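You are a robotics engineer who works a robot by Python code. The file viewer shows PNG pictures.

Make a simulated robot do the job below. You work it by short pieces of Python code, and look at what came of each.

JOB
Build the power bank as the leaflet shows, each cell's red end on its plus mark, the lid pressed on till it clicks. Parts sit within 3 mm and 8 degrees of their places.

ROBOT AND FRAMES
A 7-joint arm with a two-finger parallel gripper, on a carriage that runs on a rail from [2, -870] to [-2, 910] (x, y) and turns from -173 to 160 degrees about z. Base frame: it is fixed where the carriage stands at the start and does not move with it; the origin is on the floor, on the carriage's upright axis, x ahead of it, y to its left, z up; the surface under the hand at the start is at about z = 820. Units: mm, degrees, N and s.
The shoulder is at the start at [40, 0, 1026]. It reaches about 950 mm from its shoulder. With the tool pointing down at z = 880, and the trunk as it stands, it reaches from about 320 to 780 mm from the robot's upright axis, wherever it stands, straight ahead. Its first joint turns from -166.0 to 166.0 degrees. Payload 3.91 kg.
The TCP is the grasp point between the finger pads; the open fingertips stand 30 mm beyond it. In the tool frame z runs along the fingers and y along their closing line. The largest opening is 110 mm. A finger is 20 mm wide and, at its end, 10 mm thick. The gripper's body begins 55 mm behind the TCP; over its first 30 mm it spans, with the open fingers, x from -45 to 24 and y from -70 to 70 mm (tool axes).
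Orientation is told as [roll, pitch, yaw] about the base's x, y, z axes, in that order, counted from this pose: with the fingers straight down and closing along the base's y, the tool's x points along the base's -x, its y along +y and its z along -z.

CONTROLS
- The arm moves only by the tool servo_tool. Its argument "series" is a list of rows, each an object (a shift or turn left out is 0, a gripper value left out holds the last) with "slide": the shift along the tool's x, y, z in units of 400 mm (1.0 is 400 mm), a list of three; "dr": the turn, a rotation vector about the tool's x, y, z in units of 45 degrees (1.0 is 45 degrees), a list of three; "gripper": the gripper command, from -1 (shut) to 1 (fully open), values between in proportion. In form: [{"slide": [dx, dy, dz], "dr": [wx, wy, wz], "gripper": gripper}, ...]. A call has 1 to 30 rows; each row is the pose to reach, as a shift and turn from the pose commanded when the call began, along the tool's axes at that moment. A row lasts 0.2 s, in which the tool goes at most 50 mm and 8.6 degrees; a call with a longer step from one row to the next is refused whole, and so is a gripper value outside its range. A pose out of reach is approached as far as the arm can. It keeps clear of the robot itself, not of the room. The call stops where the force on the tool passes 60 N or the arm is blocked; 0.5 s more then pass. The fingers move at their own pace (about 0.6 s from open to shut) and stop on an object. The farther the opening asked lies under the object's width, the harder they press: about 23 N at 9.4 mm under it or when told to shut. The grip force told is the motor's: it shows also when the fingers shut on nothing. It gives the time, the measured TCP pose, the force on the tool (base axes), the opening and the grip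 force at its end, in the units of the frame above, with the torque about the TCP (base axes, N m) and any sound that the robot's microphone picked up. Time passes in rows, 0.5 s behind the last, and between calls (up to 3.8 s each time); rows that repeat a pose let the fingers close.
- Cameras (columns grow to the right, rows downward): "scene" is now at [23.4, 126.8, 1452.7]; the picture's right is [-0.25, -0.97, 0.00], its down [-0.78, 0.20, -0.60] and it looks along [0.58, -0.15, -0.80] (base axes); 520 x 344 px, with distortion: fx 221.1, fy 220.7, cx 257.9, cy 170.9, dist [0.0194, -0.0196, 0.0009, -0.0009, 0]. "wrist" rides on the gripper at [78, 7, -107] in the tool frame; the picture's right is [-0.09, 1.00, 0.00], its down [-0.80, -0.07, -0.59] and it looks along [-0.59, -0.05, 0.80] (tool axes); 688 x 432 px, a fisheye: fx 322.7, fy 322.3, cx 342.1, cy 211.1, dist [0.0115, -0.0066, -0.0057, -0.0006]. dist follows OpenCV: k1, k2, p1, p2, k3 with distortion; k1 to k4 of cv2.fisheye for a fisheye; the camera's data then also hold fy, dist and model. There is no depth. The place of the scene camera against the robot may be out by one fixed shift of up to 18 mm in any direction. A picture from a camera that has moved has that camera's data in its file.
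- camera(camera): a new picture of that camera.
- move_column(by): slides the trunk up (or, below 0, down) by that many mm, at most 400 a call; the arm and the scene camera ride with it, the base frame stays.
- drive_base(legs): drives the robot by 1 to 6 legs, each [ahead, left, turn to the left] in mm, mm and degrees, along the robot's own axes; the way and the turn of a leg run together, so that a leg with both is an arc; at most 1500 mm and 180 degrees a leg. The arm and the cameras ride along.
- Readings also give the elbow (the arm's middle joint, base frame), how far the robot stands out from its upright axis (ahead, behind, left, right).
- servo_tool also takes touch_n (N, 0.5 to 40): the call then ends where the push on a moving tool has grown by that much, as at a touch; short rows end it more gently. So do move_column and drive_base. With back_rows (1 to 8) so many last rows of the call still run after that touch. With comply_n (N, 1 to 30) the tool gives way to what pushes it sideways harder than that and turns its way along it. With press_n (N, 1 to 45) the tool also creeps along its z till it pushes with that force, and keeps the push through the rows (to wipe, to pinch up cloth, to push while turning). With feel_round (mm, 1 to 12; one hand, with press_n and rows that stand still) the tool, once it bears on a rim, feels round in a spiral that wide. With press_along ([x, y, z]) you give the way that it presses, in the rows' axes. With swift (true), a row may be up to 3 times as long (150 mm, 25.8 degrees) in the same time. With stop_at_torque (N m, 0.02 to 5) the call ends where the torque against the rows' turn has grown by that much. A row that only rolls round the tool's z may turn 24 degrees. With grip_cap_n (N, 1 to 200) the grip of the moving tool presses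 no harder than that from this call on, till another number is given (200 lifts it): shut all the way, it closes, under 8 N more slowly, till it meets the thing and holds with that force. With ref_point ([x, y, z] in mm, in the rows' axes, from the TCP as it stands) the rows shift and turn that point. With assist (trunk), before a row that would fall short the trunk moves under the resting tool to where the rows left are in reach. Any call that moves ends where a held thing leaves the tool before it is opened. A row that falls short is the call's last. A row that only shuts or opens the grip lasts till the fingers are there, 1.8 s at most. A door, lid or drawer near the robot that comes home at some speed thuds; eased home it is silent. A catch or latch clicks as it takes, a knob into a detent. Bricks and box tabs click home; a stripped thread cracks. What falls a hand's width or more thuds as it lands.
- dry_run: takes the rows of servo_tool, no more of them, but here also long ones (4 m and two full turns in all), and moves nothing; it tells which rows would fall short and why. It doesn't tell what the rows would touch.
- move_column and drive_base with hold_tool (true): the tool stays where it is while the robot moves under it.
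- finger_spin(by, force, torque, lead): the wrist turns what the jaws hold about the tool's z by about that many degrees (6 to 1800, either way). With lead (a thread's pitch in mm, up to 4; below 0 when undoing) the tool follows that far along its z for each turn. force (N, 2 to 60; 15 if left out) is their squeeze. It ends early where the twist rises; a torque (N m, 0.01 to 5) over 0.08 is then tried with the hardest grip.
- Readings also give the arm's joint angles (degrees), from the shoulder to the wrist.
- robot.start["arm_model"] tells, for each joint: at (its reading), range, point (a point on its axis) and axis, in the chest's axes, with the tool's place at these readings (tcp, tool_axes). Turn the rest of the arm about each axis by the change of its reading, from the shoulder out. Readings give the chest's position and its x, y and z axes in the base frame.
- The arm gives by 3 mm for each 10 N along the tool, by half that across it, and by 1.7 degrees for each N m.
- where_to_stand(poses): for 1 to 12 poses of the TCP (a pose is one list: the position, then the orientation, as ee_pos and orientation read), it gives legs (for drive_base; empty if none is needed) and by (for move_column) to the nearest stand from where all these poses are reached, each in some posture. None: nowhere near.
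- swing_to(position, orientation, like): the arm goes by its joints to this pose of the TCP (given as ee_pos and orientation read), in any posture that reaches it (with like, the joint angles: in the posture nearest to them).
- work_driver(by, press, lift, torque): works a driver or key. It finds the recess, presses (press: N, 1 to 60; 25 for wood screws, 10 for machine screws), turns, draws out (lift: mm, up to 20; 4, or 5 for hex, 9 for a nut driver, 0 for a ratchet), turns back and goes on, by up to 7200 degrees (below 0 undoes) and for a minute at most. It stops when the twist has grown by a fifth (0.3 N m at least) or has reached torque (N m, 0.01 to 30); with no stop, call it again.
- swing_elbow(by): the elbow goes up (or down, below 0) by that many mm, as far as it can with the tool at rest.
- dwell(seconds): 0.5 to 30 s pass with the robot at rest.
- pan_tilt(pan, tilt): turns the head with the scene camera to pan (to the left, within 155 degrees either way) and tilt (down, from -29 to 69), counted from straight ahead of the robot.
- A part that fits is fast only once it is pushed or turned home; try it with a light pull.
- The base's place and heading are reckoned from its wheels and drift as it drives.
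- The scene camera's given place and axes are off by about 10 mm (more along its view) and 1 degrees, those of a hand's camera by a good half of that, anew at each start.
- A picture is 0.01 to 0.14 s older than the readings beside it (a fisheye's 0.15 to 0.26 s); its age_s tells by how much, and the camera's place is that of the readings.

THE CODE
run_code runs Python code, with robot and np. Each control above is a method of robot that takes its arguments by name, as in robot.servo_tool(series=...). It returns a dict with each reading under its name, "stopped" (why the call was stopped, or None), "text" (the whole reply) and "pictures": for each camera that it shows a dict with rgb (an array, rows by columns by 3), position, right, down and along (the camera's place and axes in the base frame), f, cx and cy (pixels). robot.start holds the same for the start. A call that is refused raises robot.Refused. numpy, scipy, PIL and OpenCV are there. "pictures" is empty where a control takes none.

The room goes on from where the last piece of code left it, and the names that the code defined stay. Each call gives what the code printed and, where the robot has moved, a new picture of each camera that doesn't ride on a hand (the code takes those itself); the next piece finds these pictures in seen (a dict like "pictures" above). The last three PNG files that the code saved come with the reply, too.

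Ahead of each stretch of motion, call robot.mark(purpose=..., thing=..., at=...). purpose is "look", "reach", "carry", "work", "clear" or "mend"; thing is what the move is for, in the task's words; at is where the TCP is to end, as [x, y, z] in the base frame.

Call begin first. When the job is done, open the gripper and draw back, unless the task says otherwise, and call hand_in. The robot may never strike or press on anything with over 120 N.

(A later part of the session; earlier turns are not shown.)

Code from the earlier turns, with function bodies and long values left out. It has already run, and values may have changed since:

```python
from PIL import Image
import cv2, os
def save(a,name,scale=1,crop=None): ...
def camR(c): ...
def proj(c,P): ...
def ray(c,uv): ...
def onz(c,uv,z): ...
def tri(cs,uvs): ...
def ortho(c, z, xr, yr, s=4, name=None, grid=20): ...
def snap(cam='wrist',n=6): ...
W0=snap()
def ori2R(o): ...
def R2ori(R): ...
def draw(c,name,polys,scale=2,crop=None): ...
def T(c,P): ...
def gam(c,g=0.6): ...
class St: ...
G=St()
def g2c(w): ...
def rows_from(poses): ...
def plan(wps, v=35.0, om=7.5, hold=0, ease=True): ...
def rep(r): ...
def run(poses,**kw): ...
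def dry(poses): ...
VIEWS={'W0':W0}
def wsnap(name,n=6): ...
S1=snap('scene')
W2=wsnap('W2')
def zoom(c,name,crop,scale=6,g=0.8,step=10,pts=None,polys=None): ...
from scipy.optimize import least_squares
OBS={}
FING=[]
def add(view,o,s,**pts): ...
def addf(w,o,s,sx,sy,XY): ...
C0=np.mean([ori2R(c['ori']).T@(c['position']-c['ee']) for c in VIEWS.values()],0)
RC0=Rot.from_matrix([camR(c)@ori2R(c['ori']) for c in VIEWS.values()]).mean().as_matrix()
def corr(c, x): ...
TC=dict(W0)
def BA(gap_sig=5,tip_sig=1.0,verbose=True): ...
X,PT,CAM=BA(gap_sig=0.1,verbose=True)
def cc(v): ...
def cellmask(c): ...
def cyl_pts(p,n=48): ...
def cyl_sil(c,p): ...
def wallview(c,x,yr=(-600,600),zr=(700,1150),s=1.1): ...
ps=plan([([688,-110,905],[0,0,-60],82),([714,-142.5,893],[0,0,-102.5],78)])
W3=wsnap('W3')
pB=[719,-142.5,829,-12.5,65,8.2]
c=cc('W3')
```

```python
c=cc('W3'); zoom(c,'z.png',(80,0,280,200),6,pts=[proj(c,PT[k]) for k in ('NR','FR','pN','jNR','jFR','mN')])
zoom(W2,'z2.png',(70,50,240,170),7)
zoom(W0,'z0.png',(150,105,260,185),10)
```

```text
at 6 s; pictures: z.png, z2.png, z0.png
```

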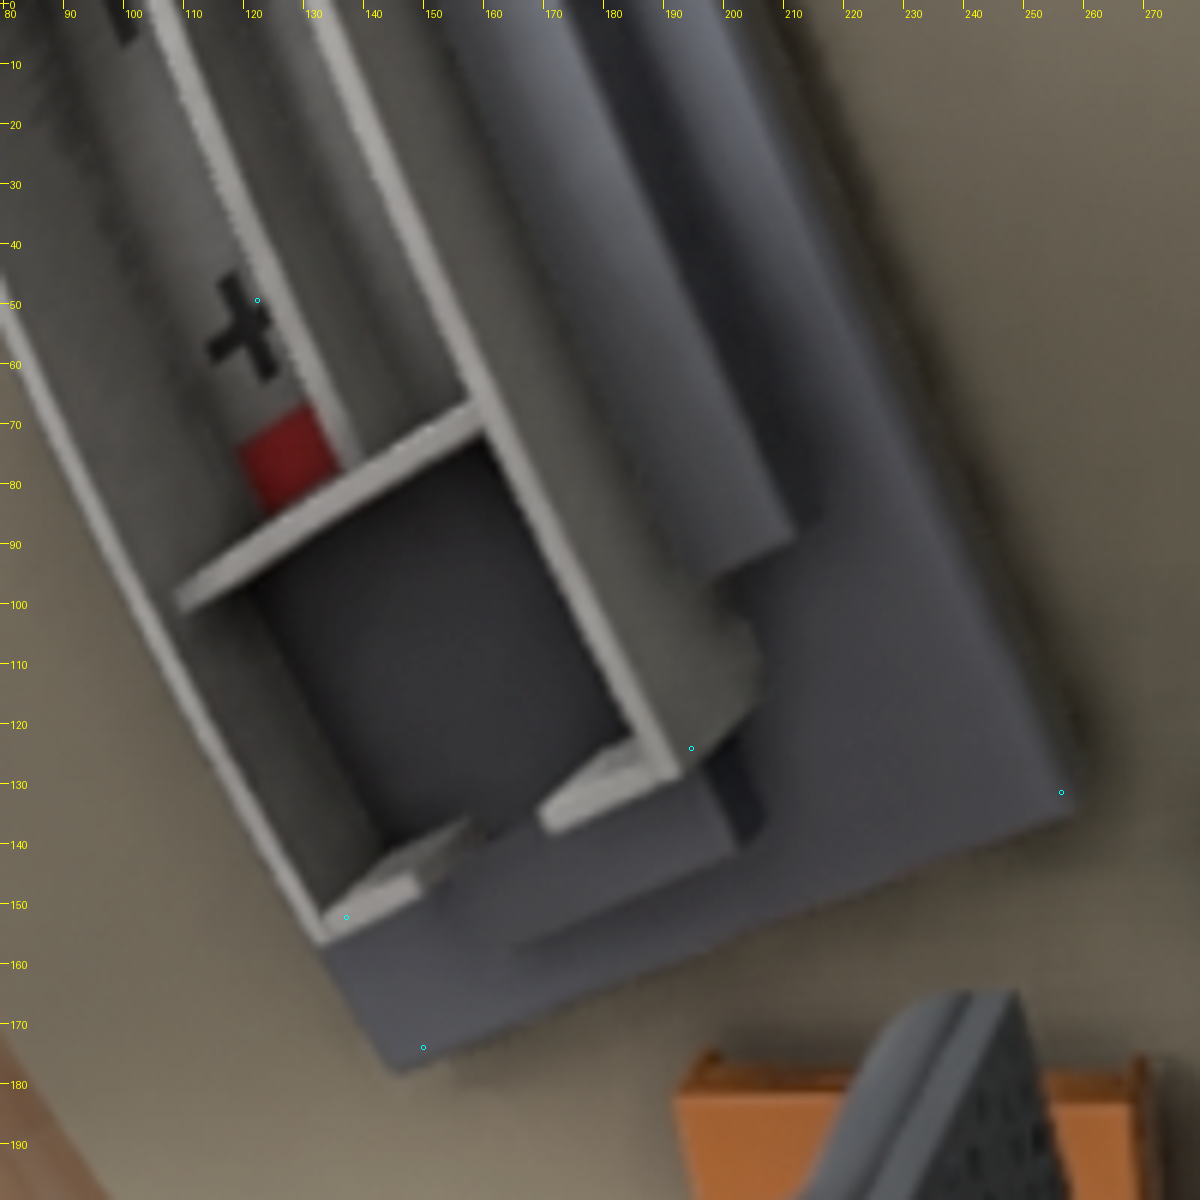

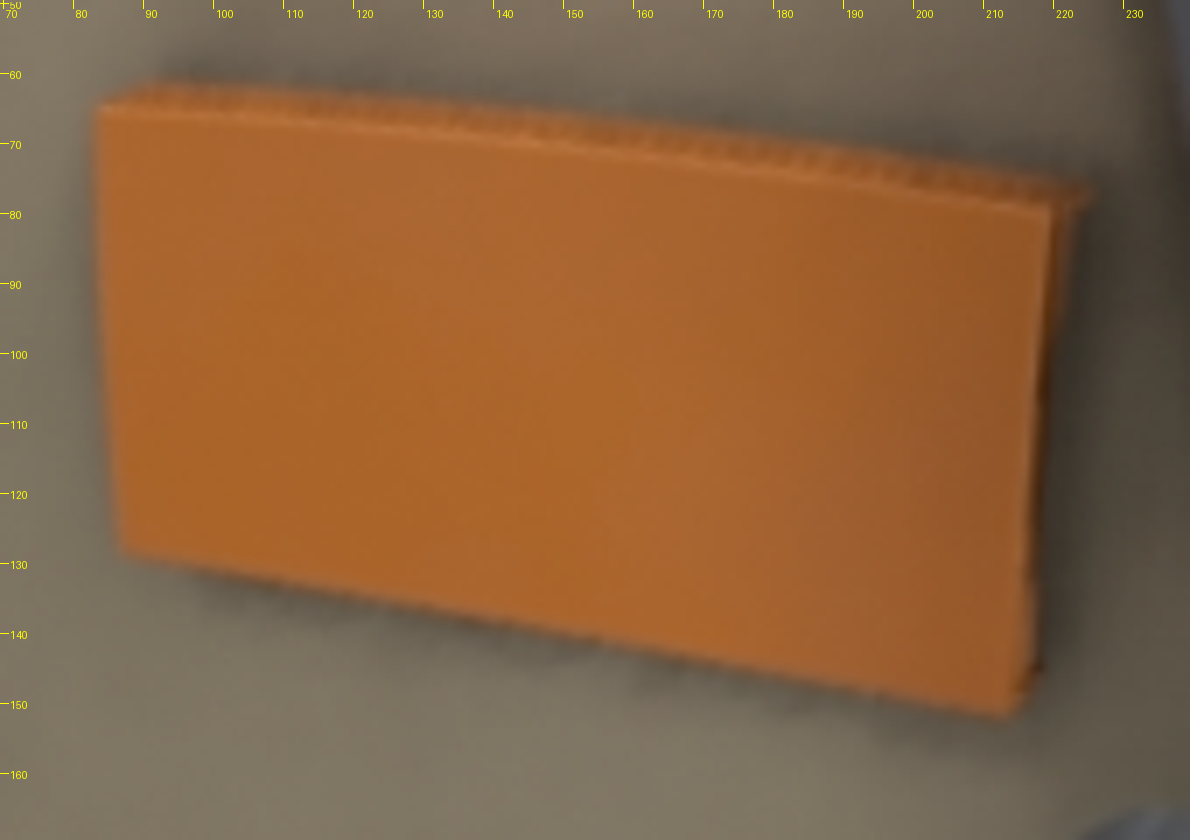

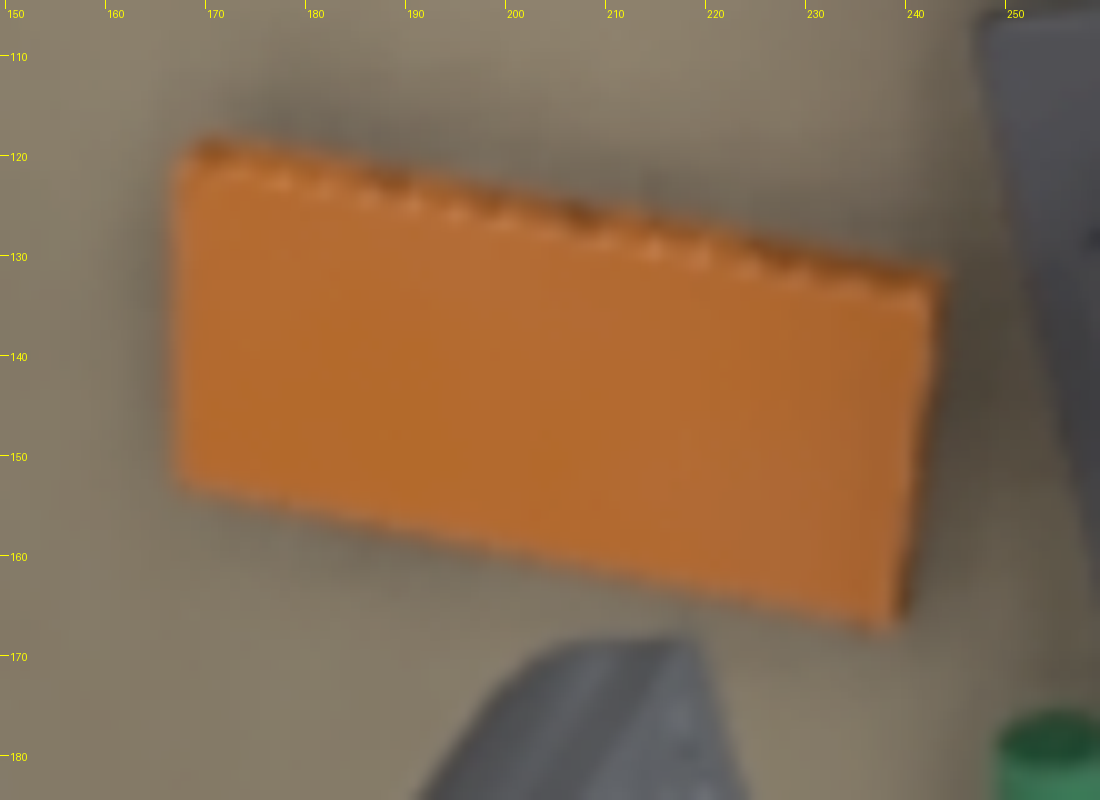

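```python
add('W3',(80,0),6,NR=(319,948),FR=(684,774),pN=(247,329),jNR=(397,1077),jFR=(1062,815),lNL=(673,1096),lFL=(1133,1104))
add('W2',(70,50),7,lNL=(1051,207),lFL=(1011,719),lFR=(118,552),lNR=(94,107))
add('W0',(150,105),10,lNL=(928,297),lFL=(893,633),lFR=(172,484),lNR=(172,166))
addf(79.7,(220,100),5,1,-1,(149,325));addf(79.7,(220,100),5,-1,-1,(195,500));addf(79.7,(220,100),5,1,1,(1066,251));addf(79.7,(220,100),5,-1,1,(1054,438))
def BA(gap_sig=5,tip_sig=1.0,verbose=True,vs_=(.6,.6,.6,.08,.08,.08)):
    names=[k for k in OBS if len(OBS[k])>=2]; vs=sorted({v for k in names for v in OBS[k]})
    P0=[tri([VIEWS[v] for v in OBS[k]],list(OBS[k].values()))[0] for k in names]
    x0=np.r_[np.zeros(6),0,10,30,np.zeros(6*len(vs)),np.ravel(P0)]
    def cams(x): return {v:corr(VIEWS[v],x[:6]+x[9+6*i:15+6*i]) for i,v in enumerate(vs)}
    def f(x):
        cs=cams(x); P=x[9+6*len(vs):].reshape(-1,3); r=[]
        for v in vs:
            idx=[i for i,k in enumerate(names) if v in OBS[k]]
            sg=np.array([0.9 if names[i][0]=='j' else (0.25 if names[i][0] in 'pmb' else 0.45) for i in idx])[:,None]
            r.append(((proj(cs[v],P[idx])-np.array([OBS[names[i]][v] for i in idx]))/sg).ravel())
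        tc=corr(TC,x[:6])
        r.append(((proj(tc,[[sx*x[7],sy*(w/2+x[6]),x[8]] for w,sx,sy,uv in FING])-np.array([q[3] for q in FING]))/0.5).ravel())
        r+= [x[:3]/6,x[3:6]/0.6,[x[6]/gap_sig,(x[7]-10)/0.5,(x[8]-30)/tip_sig],(x[9:9+6*len(vs)].reshape(-1,6)/np.array(vs_)).ravel()]
        return np.concatenate(r)
    s=least_squares(f,x0); sd=np.sqrt(np.diag(np.linalg.inv(s.jac.T@s.jac)))
    P=dict(zip(names,s.x[9+6*len(vs):].reshape(-1,3))); Ps=sd[9+6*len(vs):].reshape(-1,3)
    print('cost',2*s.cost,'dof',len(s.fun)-len(s.x),'max',np.abs(s.fun).max());print('x',s.x[:9]);print('sd',sd[:9])
    if verbose:
        for k,e in zip(names,Ps): print(k,P[k],e)
        for i,v in enumerate(vs): print(v,s.x[9+6*i:15+6*i])
    return s.x[:9],P,cams(s.x)
X,PT,CAM=BA()
from scipy.ndimage import map_coordinates
from scipy.spatial import ConvexHull
def cellscore(c):
    a=c['rgb'].astype(float); r,g,b=a[...,0],a[...,1],a[...,2]
    return np.abs(g-0.93*r)
def cyl_outline(c,p):
    # sample points of the outline as (s, angle), with outward normals in the picture
    x,y,z,ang,L,rad=p; a=np.radians(ang); d=np.array([np.cos(a),np.sin(a),0]); e=np.array([-np.sin(a),np.cos(a),0])
    v=c['position']-np.array([x,y,z]); t0=np.arctan2(v[2],v@e); h=np.arccos(rad/np.hypot(v[2],v@e)); out=[]
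    for sg in(-1,1):
        for s in np.linspace(-.85,.55,10): out.append((s,t0+sg*h,1,0))
        front=sg*(v@d)>L/2
        for t in np.linspace(-1,1,7): out.append((sg,t0+t+(np.pi if front else 0),0,1))
    return np.array(out)
def cyl_at(p,st_):
    x,y,z,ang,L,rad=p; a=np.radians(ang); d=np.array([np.cos(a),np.sin(a),0]); e=np.array([-np.sin(a),np.cos(a),0])
    return np.array([x,y,z])+np.outer(st_[:,0]*L/2,d)+rad*(np.outer(np.cos(st_[:,1]),e)+np.outer(np.sin(st_[:,1]),[0,0,1]))
def fitcyl(cams,p0,sig=(50,50,50,50,50,50),its=4):
    p=np.array(p0,float)
    for it in range(its):
        ob=[]
        for c in cams:
            o=cyl_outline(c,p); uv=proj(c,cyl_at(p,o)); tg=proj(c,cyl_at(p,o[:,:2]+1e-3*o[:,2:]))-uv
            n=np.c_[tg[:,1],-tg[:,0]]; n/=np.linalg.norm(n,axis=1,keepdims=True); n*=np.sign(((uv-proj(c,p[:3]))*n).sum(1))[:,None]
            ts=np.arange(-7,7.01,.25) if it<2 else np.arange(-3.5,3.51,.125)
            q=uv[:,None]+ts[None,:,None]*n[:,None]; sc=map_coordinates(cellscore(c),[q[...,1],q[...,0]],order=1)
            keep=[];tt=[]
            for i,s in enumerate(sc):
                hi=np.percentile(s,90); lo=np.percentile(s,10)
                if hi-lo<12: continue
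                j=np.where(s>(hi+lo)/2)[0].max()
                if j>=len(ts)-1: continue
                keep.append(i);tt.append((ts[j]+ts[j+1])/2)
            ob.append((c,o[keep],uv[keep]+np.array(tt)[:,None]*n[keep],n[keep]))
        f=lambda p_: np.concatenate([((proj(c,cyl_at(p_,o))-u)*n).sum(1)/0.4 for c,o,u,n in ob]+[(p_-p0)/np.array(sig)])
        s=least_squares(f,p,loss='cauchy',f_scale=1.5); p=s.x
    print('cyl',p,'med res px',np.median(np.abs(s.fun))*.4); return p
pB=fitcyl([CAM[v] for v in('W0','W1','W2','W3')],[717.5,-142.5,829,-12.5,64,8.3])
pA=fitcyl([CAM[v] for v in('W0','W2')],[702,115,829,-8.5,64,8.3])
c=CAM['W3']; zoom(c,'z.png',(220,100,480,240),5,polys=cyl_pts(pB)+cyl_sil(c,pB))
c=CAM['W2']; zoom(c,'z2.png',(220,150,300,260),7,polys=cyl_pts(pB)+cyl_sil(c,pB))
```

```text
cost 29.628306764875646 dof 82 max 1.8016545431646096
x [-4.93  0.98 10.81  0.15  0.37  0.07  1.17  9.62 29.7 ]
sd [0.76 0.5  1.34 0.21 0.18 0.08 0.35 0.11 0.99]
NR [ 606.04 -102.67  848.92] [0.56 0.46 1.41]
NL [606.3    3.16 847.45] [0.71 0.59 1.79]
FL [651.45   2.77 849.5 ] [0.89 0.65 1.95]
FR [ 651.87 -102.73  849.29] [0.53 0.49 1.4 ]
pN [618.34 -47.17 830.28] [0.58 0.47 1.38]
pF [639.78 -18.92 830.71] [0.74 0.53 1.73]
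mN [618.32  -9.85 830.12] [0.7  0.53 1.65]
mF [640.39 -56.83 829.43] [0.75 0.48 1.9 ]
jNR [ 584.7  -124.26  826.61] [0.7  0.64 1.69]
jFR [ 672.74 -124.02  829.26] [0.62 0.66 1.66]
jFL [673.49  24.43 826.4 ] [1.71 1.22 3.32]
jNL [585.61  25.4  823.64] [1.74 1.41 6.31]
b1 [711.12 -14.13 823.94] [1.21 0.66 2.14]
b2 [718.84  -8.75 823.24] [1.24 0.68 2.13]
b3 [726.79  -3.42 822.68] [1.28 0.7  2.12]
b4 [728.21 -36.95 822.93] [1.54 0.63 2.44]
b5 [734.75 -31.62 823.95] [1.53 0.64 2.37]
b6 [742.14 -26.23 823.86] [1.54 0.66 2.32]
lNL [ 619.16 -137.44  829.41] [0.57 0.57 1.52]
lFL [ 666.43 -154.17  829.91] [0.53 0.65 1.55]
lFR [ 629.37 -259.71  827.57] [1.   2.31 2.75]
lNR [ 582.45 -241.06  828.45] [0.75 1.81 2.41]
W0 [-0.32  0.17  0.13  0.04 -0.04  0.  ]
W1 [ 0.13 -0.38 -0.37 -0.01  0.03  0.02]
W2 [ 0.34  0.23 -0.02 -0.02  0.03 -0.03]
W3 [ 0.02  0.15  0.26 -0.02 -0.02  0.01]
cyl [ 717.49 -142.6   829.83  -12.86   62.73    8.59] med res px 0.1846097290727077
cyl [700.39 114.94 831.92 -11.38  61.76   7.9 ] med res px 0.18315170464840638
at 6 s; pictures: z.png, z2.png
```

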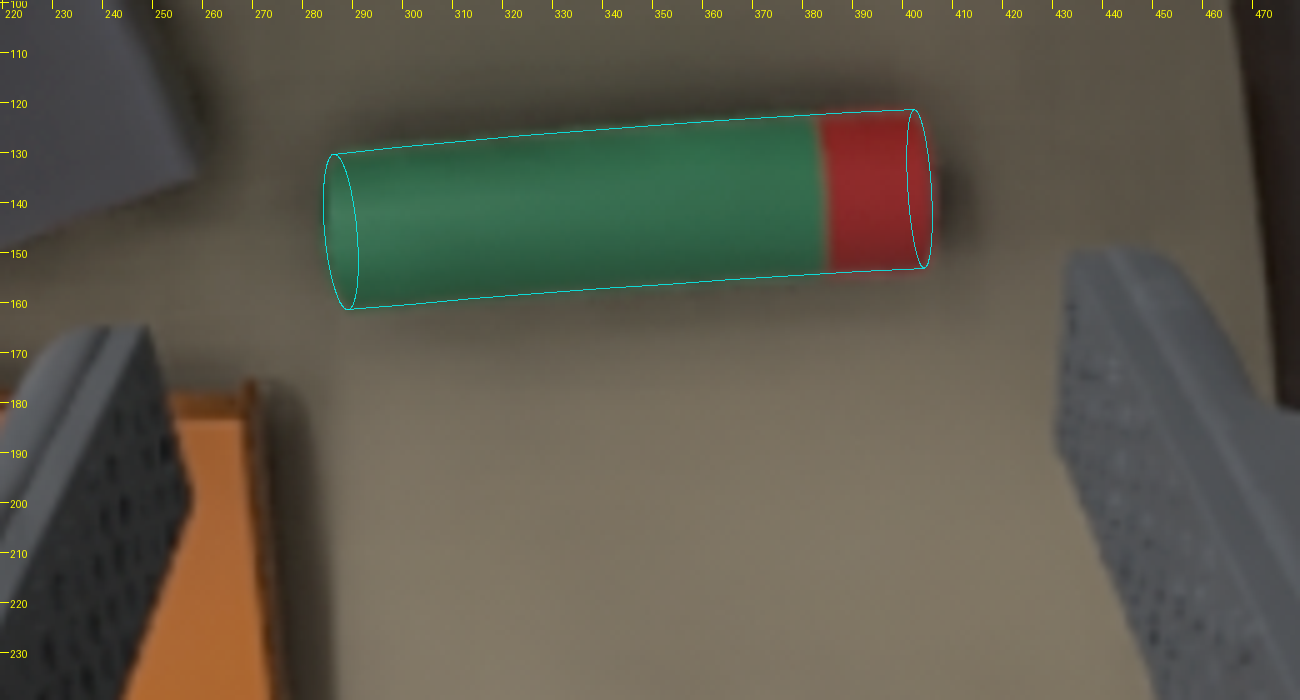

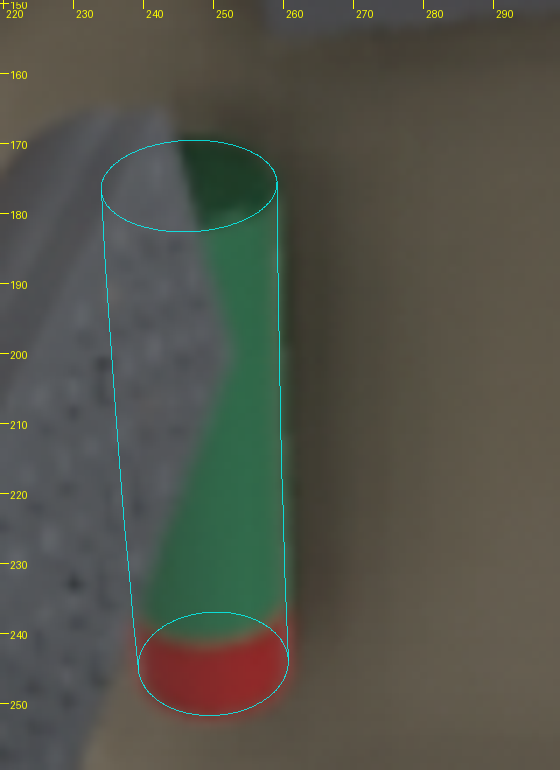

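```python
robot.mark(purpose='reach',thing='right cell',at=[718,-142.9,860.5])
r=run(plan([([717.5,-142.9,876],[0,0,-102.9],None),([718,-142.9,860.5],[0,0,-102.9],None)],v=10))
robot.camera(camera='wrist')
W4=wsnap('W4'); c=cc('W4')
def tcp_from_cam(c):
    Rt=camR(c).T@RC0; return c['position']-Rt@C0,R2ori(Rt)
print(tcp_from_cam(W4))
zoom(c,'z.png',(220,120,480,260),5,polys=cyl_pts(pB)+cyl_sil(c,pB))
p=fitcyl([c],pB,sig=(50,50,50,50,.01,.01))
```

```text
t 6.8 pos [717.7, -141.4, 860.5] ori [0.0, 0.1, -103.0] F [0.4, -0.8, 0.1] T [-0.03, -0.02, 0.01] w 79.7 gf 0.0 stop None
    joint angles: [2.5, 62.1, -21.6, 53.9, 20.7, 67.2, 81.5]
    joints allow a turn about the tool's z of: [100.0, -280.0]
    cmd [ 718.  -142.9  860.5] [   0.     0.  -102.9]
(array([ 718.97, -144.38,  859.71]), array([  -0.  ,   -0.02, -102.99]))
cyl [ 716.81 -142.5   825.9   -12.53   62.72    8.6 ] med res px 0.09211423777006655
at 7 s; pictures: scene, z.png
```

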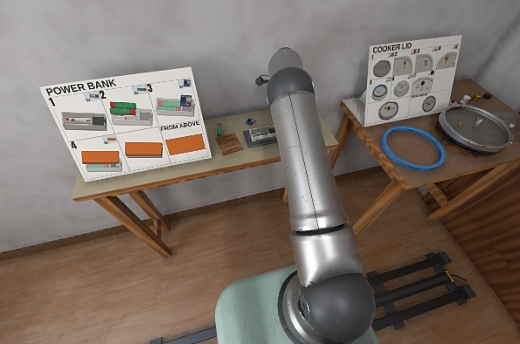

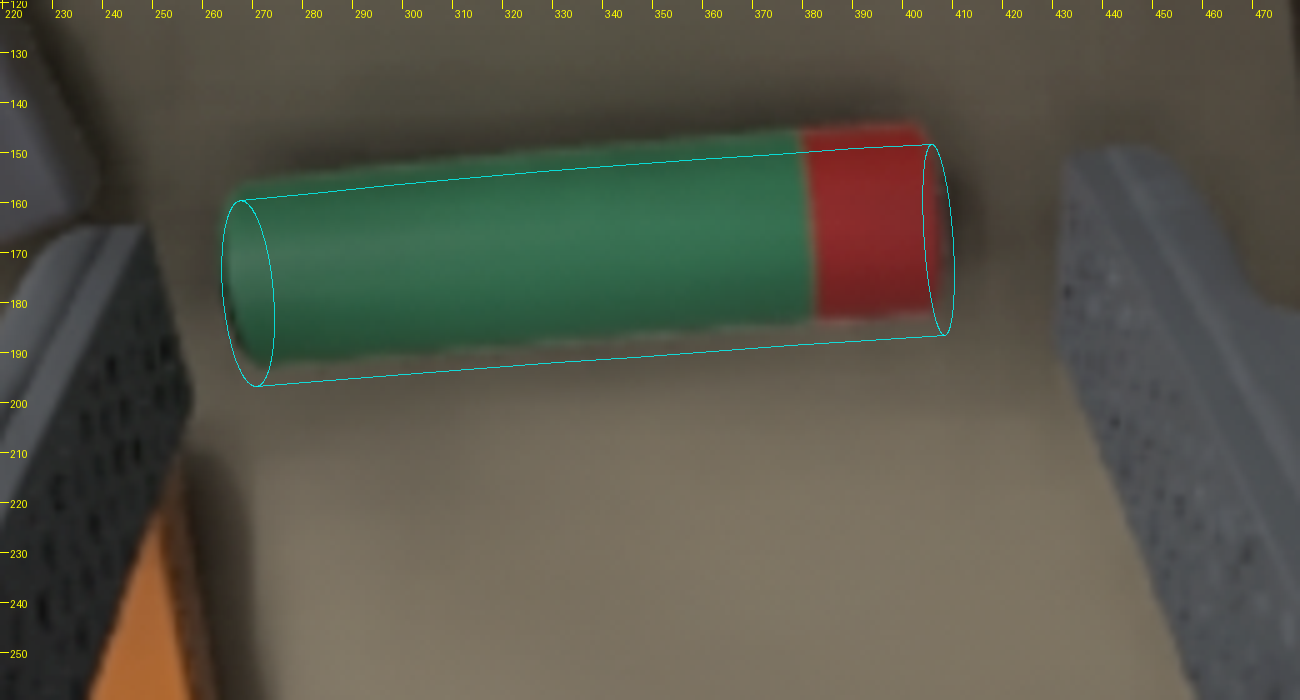

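```python
for v,p,o in [('W0',[549,-2.5,1106.7],[0,0,-.1]),('W1',[605,-45,975],[0,0,0]),('W2',[660,-68,915],[0,0,0]),('W3',[714,-142.5,893],[0,0,-102.5]),('W4',[718,-142.9,860.5],[0,0,-102.9])]:
    VIEWS[v]['cmd']=np.array(p,float); VIEWS[v]['cmdo']=np.array(o,float)
def fuse(c):
    if 'raw' not in c: c['raw']={k:np.array(c[k]) for k in('position','right','down','along')}
    pc,oc=tcp_from_cam(c['raw'])
    print('ee-cmd',c['ee']-c['cmd'],'cam-cmd',pc-c['cmd'],c['ori']-c['cmdo'],oc-c['cmdo'])
    p=0.5*c['cmd']+0.25*c['ee']+0.25*pc; o=(c['cmdo']+c['ori']+oc)/3
    Rt=ori2R(o); c['tcp']=p; c['Rt']=Rt; c['position']=p+Rt@C0; c['right'],c['down'],c['along']=RC0@Rt.T
for c in VIEWS.values(): fuse(c)
def wsnap(name,n=6):
    robot.camera(camera='wrist')
    c=snap('wrist',n); c['ee']=np.array(G.last['ee_pos'],float); c['ori']=np.array(G.last['orientation'],float); c['w']=G.last['grip_width']
    c['cmd']=G.p.copy(); c['cmdo']=R2ori(G.R); fuse(c); VIEWS[name]=c; return c
X,PT,CAM=BA()
c=cc('W4'); zoom(c,'z.png',(50,20,260,230),6,pts=[proj(c,PT[k]) for k in ('NR','FR','pN','jNR','jFR','lNL')])
```

```text
ee-cmd [0. 0. 0.] cam-cmd [-0.88  0.41 -0.16] [0. 0. 0.] [-0.03 -0.04 -0.1 ]
ee-cmd [-0.6  0.3 -0.3] cam-cmd [ 0.32  0.87 -0.28] [-0.1  0.1 -0.1] [-0.08  0.13 -0.09]
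ee-cmd [-0.1  0.5  2. ] cam-cmd [-0.14 -0.48  2.13] [ 0.   0.1 -0.1] [ 0.    0.11 -0.01]
ee-cmd [0.  0.6 1.4] cam-cmd [ 1.18 -1.11  0.61] [0.  0.1 0. ] [ 0.01 -0.02 -0.18]
ee-cmd [-0.3  1.5  0. ] cam-cmd [ 0.97 -1.48 -0.79] [ 0.   0.1 -0.1] [-0.   -0.02 -0.09]
cost 30.013937254771367 dof 82 max 1.7482975049165888
x [-5.4   0.42 10.49 -0.08  0.19  0.05  1.17  9.6  29.71]
sd [0.76 0.5  1.34 0.21 0.18 0.08 0.35 0.11 0.99]
NR [ 605.67 -102.17  848.89] [0.56 0.46 1.41]
NL [605.83   3.52 847.27] [0.71 0.59 1.79]
FL [650.99   3.21 849.17] [0.89 0.65 1.96]
FR [ 651.27 -102.08  849.36] [0.53 0.48 1.4 ]
pN [617.75 -46.74 830.52] [0.58 0.47 1.38]
pF [639.26 -18.46 830.44] [0.73 0.53 1.74]
mN [617.8   -9.42 829.9 ] [0.7  0.53 1.66]
mF [639.85 -56.33 829.29] [0.75 0.48 1.91]
jNR [ 584.37 -123.78  826.29] [0.7  0.64 1.7 ]
jFR [ 672.11 -123.24  829.09] [0.62 0.66 1.67]
jFL [672.98  25.04 825.92] [1.71 1.23 3.33]
jNL [584.9   25.74 823.96] [1.72 1.43 6.3 ]
b1 [710.68 -13.48 823.14] [1.21 0.66 2.15]
b2 [718.4   -8.08 822.41] [1.24 0.68 2.14]
b3 [726.35  -2.73 821.83] [1.27 0.71 2.13]
b4 [727.88 -36.27 821.92] [1.54 0.63 2.45]
b5 [734.42 -30.93 822.93] [1.53 0.64 2.38]
b6 [741.81 -25.52 822.82] [1.53 0.67 2.33]
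lNL [ 618.77 -136.78  829.15] [0.58 0.57 1.52]
lFL [ 665.92 -153.37  829.56] [0.53 0.65 1.56]
lFR [ 629.21 -258.97  826.71] [1.   2.29 2.75]
lNR [ 582.32 -240.46  827.76] [0.75 1.8  2.41]
W0 [-0.27  0.    0.17  0.04 -0.02 -0.01]
W1 [-0.06  0.06 -0.12 -0.   -0.    0.02]
W2 [ 0.62  0.16 -0.44 -0.03  0.03 -0.01]
W3 [-0.16  0.34  0.39 -0.01 -0.03  0.01]
at 7 s; pictures: z.png
```

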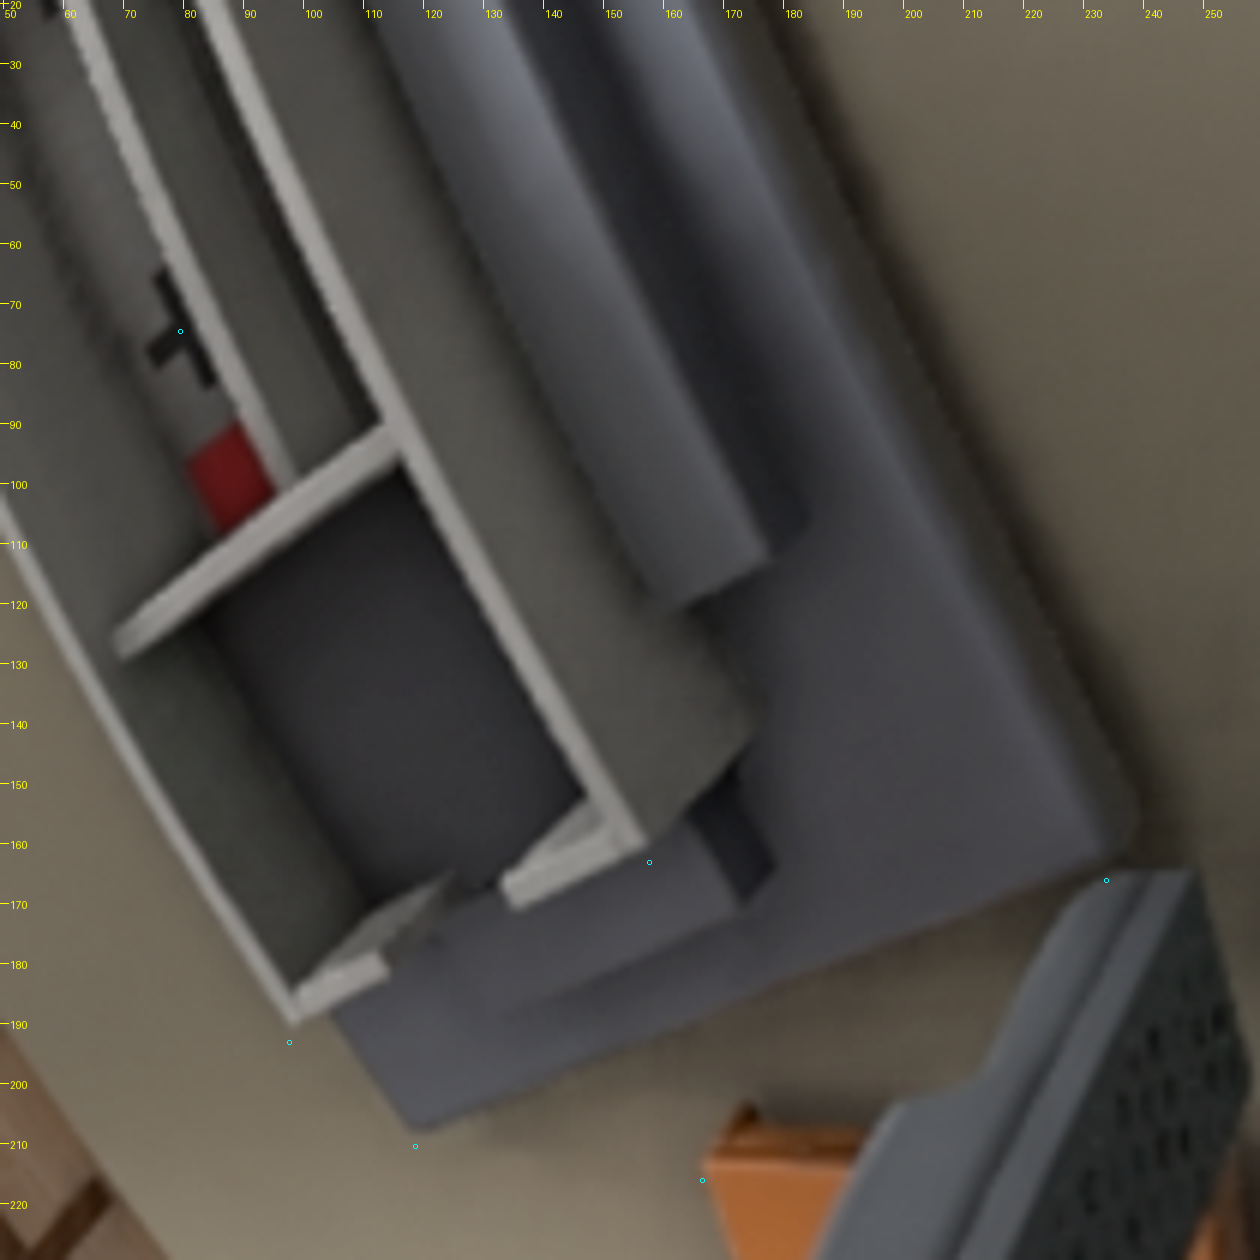

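```python
add('W4',(50,20),6,NR=(292,1028),FR=(649,847),jNR=(418,1133),jFR=(1108,853),lNL=(702,1160))
X,PT,CAM=BA()
pB=fitcyl([CAM[v] for v in('W0','W1','W2','W3','W4')],pB)
def tcpv(v):
    c=CAM[v]; tc=corr(TC,X[:6]); Rt=camR(c).T@camR(tc); return c['position']-Rt@tc['position'],Rt
for v in CAM: print(v,tcpv(v)[0]-VIEWS[v]['cmd'])
p,Rt=tcpv('W4'); print('cell in tool',Rt.T@(pB[:3]-p))
```

```text
cost 38.241976303732145 dof 92 max 1.7547962611775194
x [-5.51  0.1  10.53 -0.12  0.08  0.03  1.13  9.59 29.71]
sd [0.69 0.48 1.31 0.2  0.17 0.08 0.33 0.1  0.99]
NR [ 605.74 -102.03  848.28] [0.54 0.41 1.28]
NL [605.8    3.83 846.9 ] [0.7  0.58 1.75]
FL [651.01   3.55 848.78] [0.87 0.64 1.91]
FR [ 651.3  -101.83  848.99] [0.48 0.43 1.28]
pN [617.78 -46.45 829.95] [0.56 0.45 1.28]
pF [639.27 -18.11 830.  ] [0.72 0.51 1.68]
mN [617.78  -9.08 829.48] [0.69 0.51 1.6 ]
mF [639.89 -56.02 828.78] [0.74 0.45 1.85]
jNR [ 584.43 -123.7   825.44] [0.69 0.54 1.47]
jFR [ 672.32 -122.83  828.11] [0.52 0.55 1.48]
jFL [672.97  25.46 825.57] [1.7  1.22 3.3 ]
jNL [584.77  26.08 823.75] [1.71 1.43 6.29]
b1 [710.71 -13.06 822.71] [1.2  0.63 2.1 ]
b2 [718.43  -7.65 821.99] [1.23 0.66 2.09]
b3 [726.38  -2.29 821.42] [1.26 0.68 2.08]
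b4 [727.93 -35.86 821.45] [1.53 0.6  2.4 ]
b5 [734.48 -30.5  822.47] [1.51 0.62 2.33]
b6 [741.86 -25.09 822.37] [1.52 0.64 2.28]
lNL [ 618.87 -136.47  828.31] [0.55 0.48 1.37]
lFL [ 666.04 -153.12  828.92] [0.49 0.58 1.44]
lFR [ 629.44 -258.89  825.77] [0.99 2.28 2.71]
lNR [ 582.47 -240.37  826.91] [0.73 1.78 2.37]
W0 [-0.23 -0.06  0.16  0.04 -0.01 -0.01]
W1 [ 0.01  0.14 -0.07 -0.01 -0.01  0.01]
W2 [ 0.62  0.35 -0.17 -0.04  0.01 -0.02]
W3 [ 0.17  0.38  0.61 -0.05 -0.04  0.  ]
W4 [-0.49  0.11 -0.53  0.05  0.    0.01]
cyl [ 716.93 -141.22  828.58  -12.6    62.87    8.48] med res px 0.20175202355944113
W0 [ 0.07  0.06 -0.15]
W1 [-0.09  0.46 -0.09]
W2 [-0.75  0.33  1.16]
W3 [ 0.8   0.   -0.17]
W4 [ 0.14 -0.58  0.39]
cell in tool [ 1.94 -1.68 32.32]
at 7 s; pictures: none, as the robot has not moved
```

```python
tp=G.p+G.R@np.array([1.6,-1.2,0.6])
r=run([(tp,G.R,0)]*6,grip_cap_n=14)
W5=wsnap('W5'); zoom(cc('W5'),'z.png',(220,120,480,260),5)
```

```text
t 8.1 pos [715.9, -140.8, 859.2] ori [0.0, 0.1, -103.0] F [0.1, -0.1, -0.1] T [0.01, -0.02, -0.01] w 64.4 gf 13.2 stop None
    mean force: [0.27, 0.03, -0.04]
    joint angles: [2.3, 61.9, -21.6, 54.6, 20.7, 66.7, 81.6]
    joints allow a turn about the tool's z of: [100.0, -280.0]
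    cmd [ 717.19 -141.07  859.9 ] [   0.     0.  -102.9]
ee-cmd [-1.29  0.27 -0.7 ] cam-cmd [ 0.68 -0.23 -0.84] [ 0.   0.1 -0.1] [-0.    0.1  -0.05]
at 8 s; pictures: scene, z.png
```

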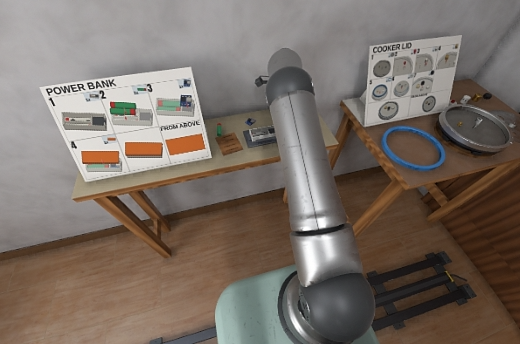

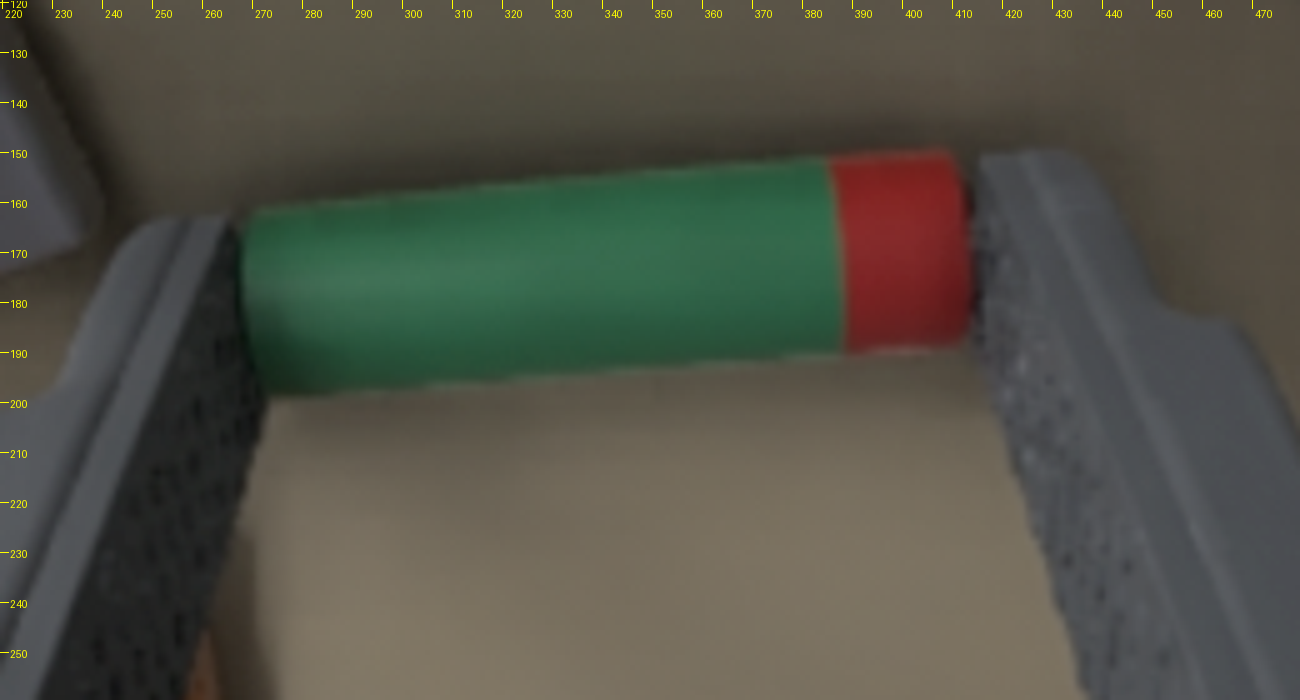

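```python
robot.mark(purpose='carry',thing='right cell into the far bay',at=[639.5,-32.5,880])
ps=plan([([712,-138,888],[0,0,-98],None),([672,-88,910],[0,0,-48],None),([639.5,-32.5,896],[0,0,0],None)],v=22)
r=run(ps)
W6=wsnap('W6'); c=cc('W6')
zoom(c,'z.png',(150,80,450,230),5,pts=[proj(c,PT[k]) for k in PT])
```

```text
t 11.6 pos [640.7, -32.7, 895.8] ori [-0.2, -0.1, 0.0] F [-0.7, -0.9, -1.0] T [0.01, -0.01, 0.0] w 64.4 gf 12.8 stop None
    joint angles: [2.8, 42.8, -0.3, 82.8, 0.0, 54.4, -3.0]
    joints allow a turn about the tool's z of: [210.0, -200.0]
    cmd [639.5 -32.5 896. ] [0. 0. 0.]
ee-cmd [ 1.2 -0.2 -0.2] cam-cmd [ 1.15  0.59 -1.85] [-0.2 -0.1  0. ] [-0.3   0.05 -0.13]
at 12 s; pictures: scene, z.png
```

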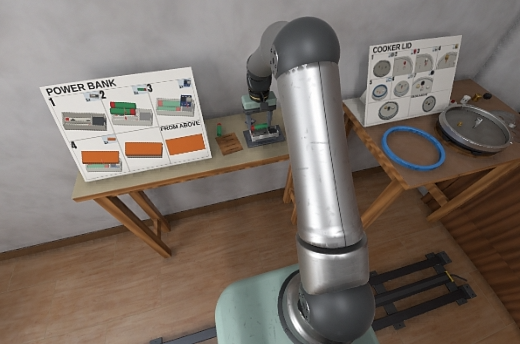

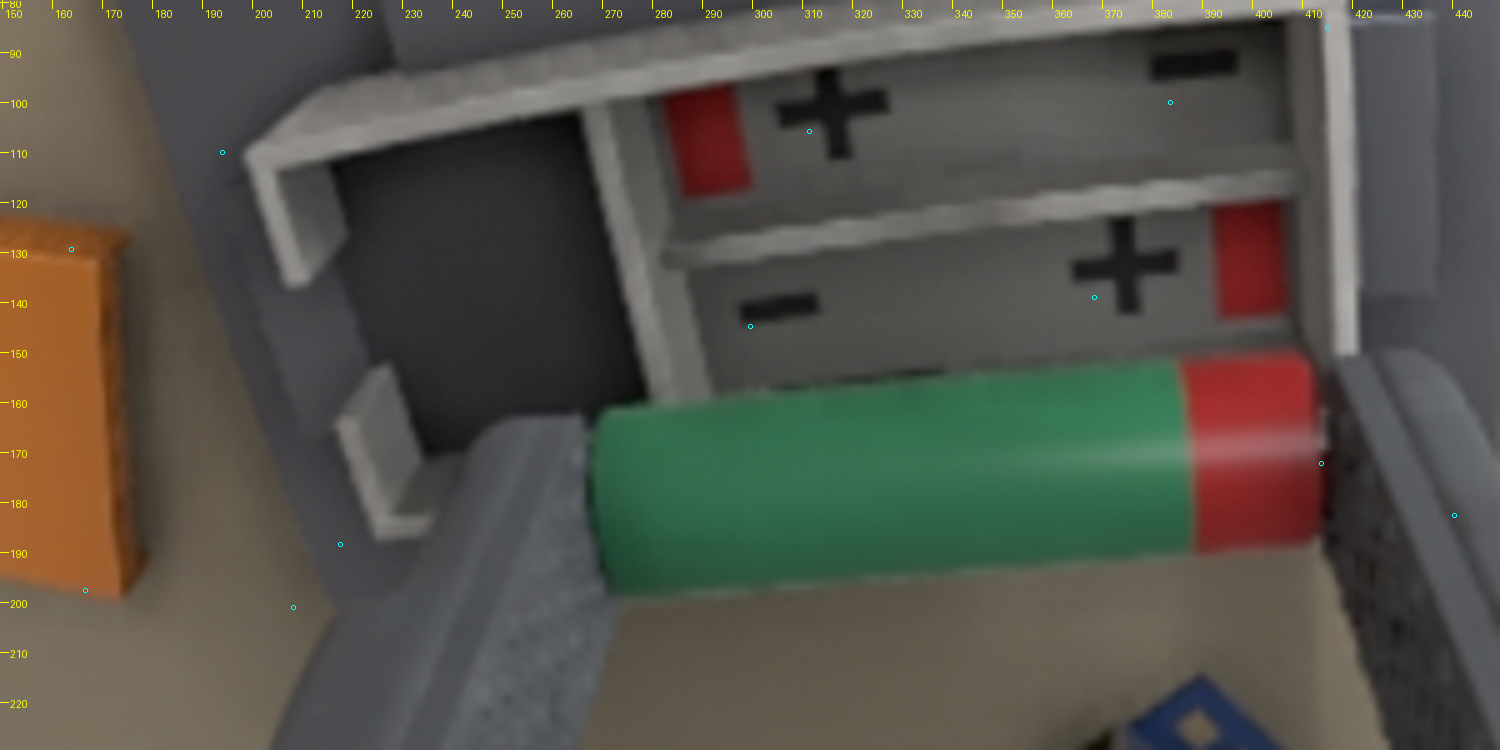

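```python
old=W6['rgb'].copy(); print(W6['age_s'])
W6=wsnap('W6'); c=cc('W6'); print(W6['age_s'],np.abs(old.astype(float)-W6['rgb']).mean())
print(G.last['text'])
zoom(c,'z.png',(150,65,450,230),5,pts=[proj(c,PT[k]) for k in PT])
```

```text
0.237
ee-cmd [ 1.2 -0.2 -0.2] cam-cmd [ 1.15  0.59 -1.85] [-0.2 -0.1  0. ] [-0.3   0.05 -0.13]
0.237 0.5303550279931094
time_s: 11.6
ee_pos: [640.7, -32.7, 895.8]
orientation: [-0.2, -0.1, 0.0]
contact_force: [-0.7, -0.9, -1.0]
ft_torque: [0.01, -0.01, 0.0]
grip_width: 64.4
grasp_force: 12.8
joint angles: [2.8, 42.8, -0.3, 82.8, 0.0, 54.4, -3.0]
elbow: [326.2, -14.2, 1273.8]
joints allow a turn about the tool's z of: [210.0, -200.0]
trunk travel left (down, up): [-471.0, 119.0]
robot x, y, heading: [0.5, 0.8, -0.1]
stands out: [686.0, 209.0, 1120.0, 1080.0]
chest position: [0.2, 0.6, 1026.7]
chest axes: [[1.0, 0.0, 0.0], [0.0, 1.0, -0.0001], [0.0, 0.0001, 1.0]]
head pan, tilt: [-14.4, 53.1]
at 12 s; pictures: z.png
```

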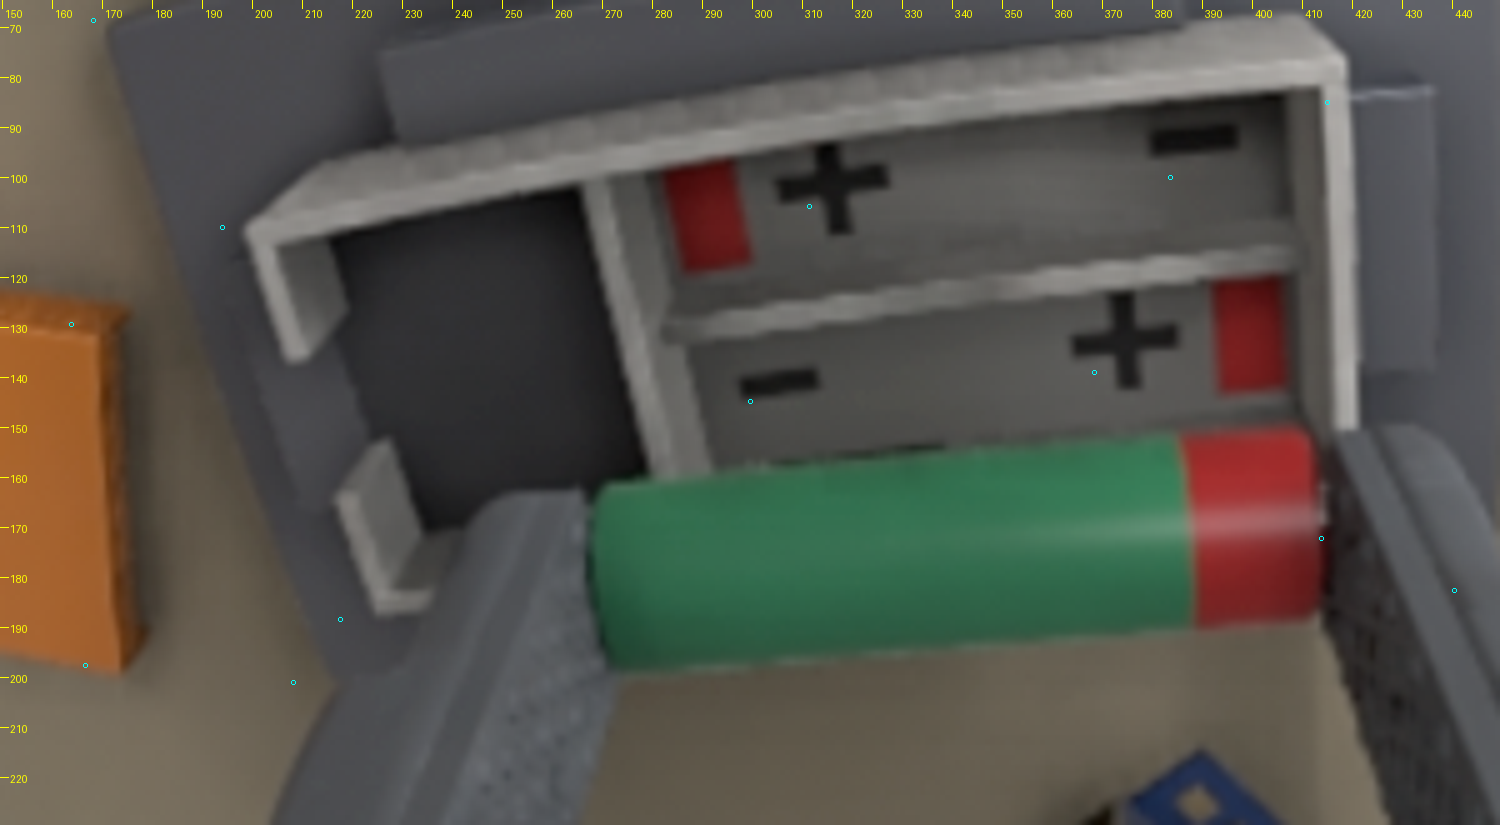

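```python
def settle():
    r=robot.dwell(seconds=0.5); G.last=r; rep(r); return r
settle()
W6=wsnap('W6'); c=cc('W6'); print(W6['age_s'],np.abs(old.astype(float)-W6['rgb']).mean())
zoom(c,'z.png',(150,65,450,230),5,pts=[proj(c,PT[k]) for k in PT])
zoom(c,'z2.png',(330,200,450,290),10,pts=[proj(c,PT[k]) for k in PT])
save(gam(W6,0.8)['rgb'],'w1.png',2)
```

```text
t 12.1 pos [640.8, -33.2, 895.9] ori [-0.2, 0.1, -0.2] F [-0.1, -0.1, 0.4] T [-0.02, -0.02, 0.01] w 64.4 gf 13.3 stop None
    mean force: [0.59, 0.09, -0.19]
    joint angles: [2.8, 42.8, -0.4, 82.8, 0.1, 54.4, -2.9]
ee-cmd [ 1.3 -0.7 -0.1] cam-cmd [ 1.2   0.15 -1.78] [-0.2  0.1 -0.2] [-0.27  0.07 -0.28]
0.213 5.695519980979041
at 12 s; pictures: scene, z.png, z2.png, w1.png
```

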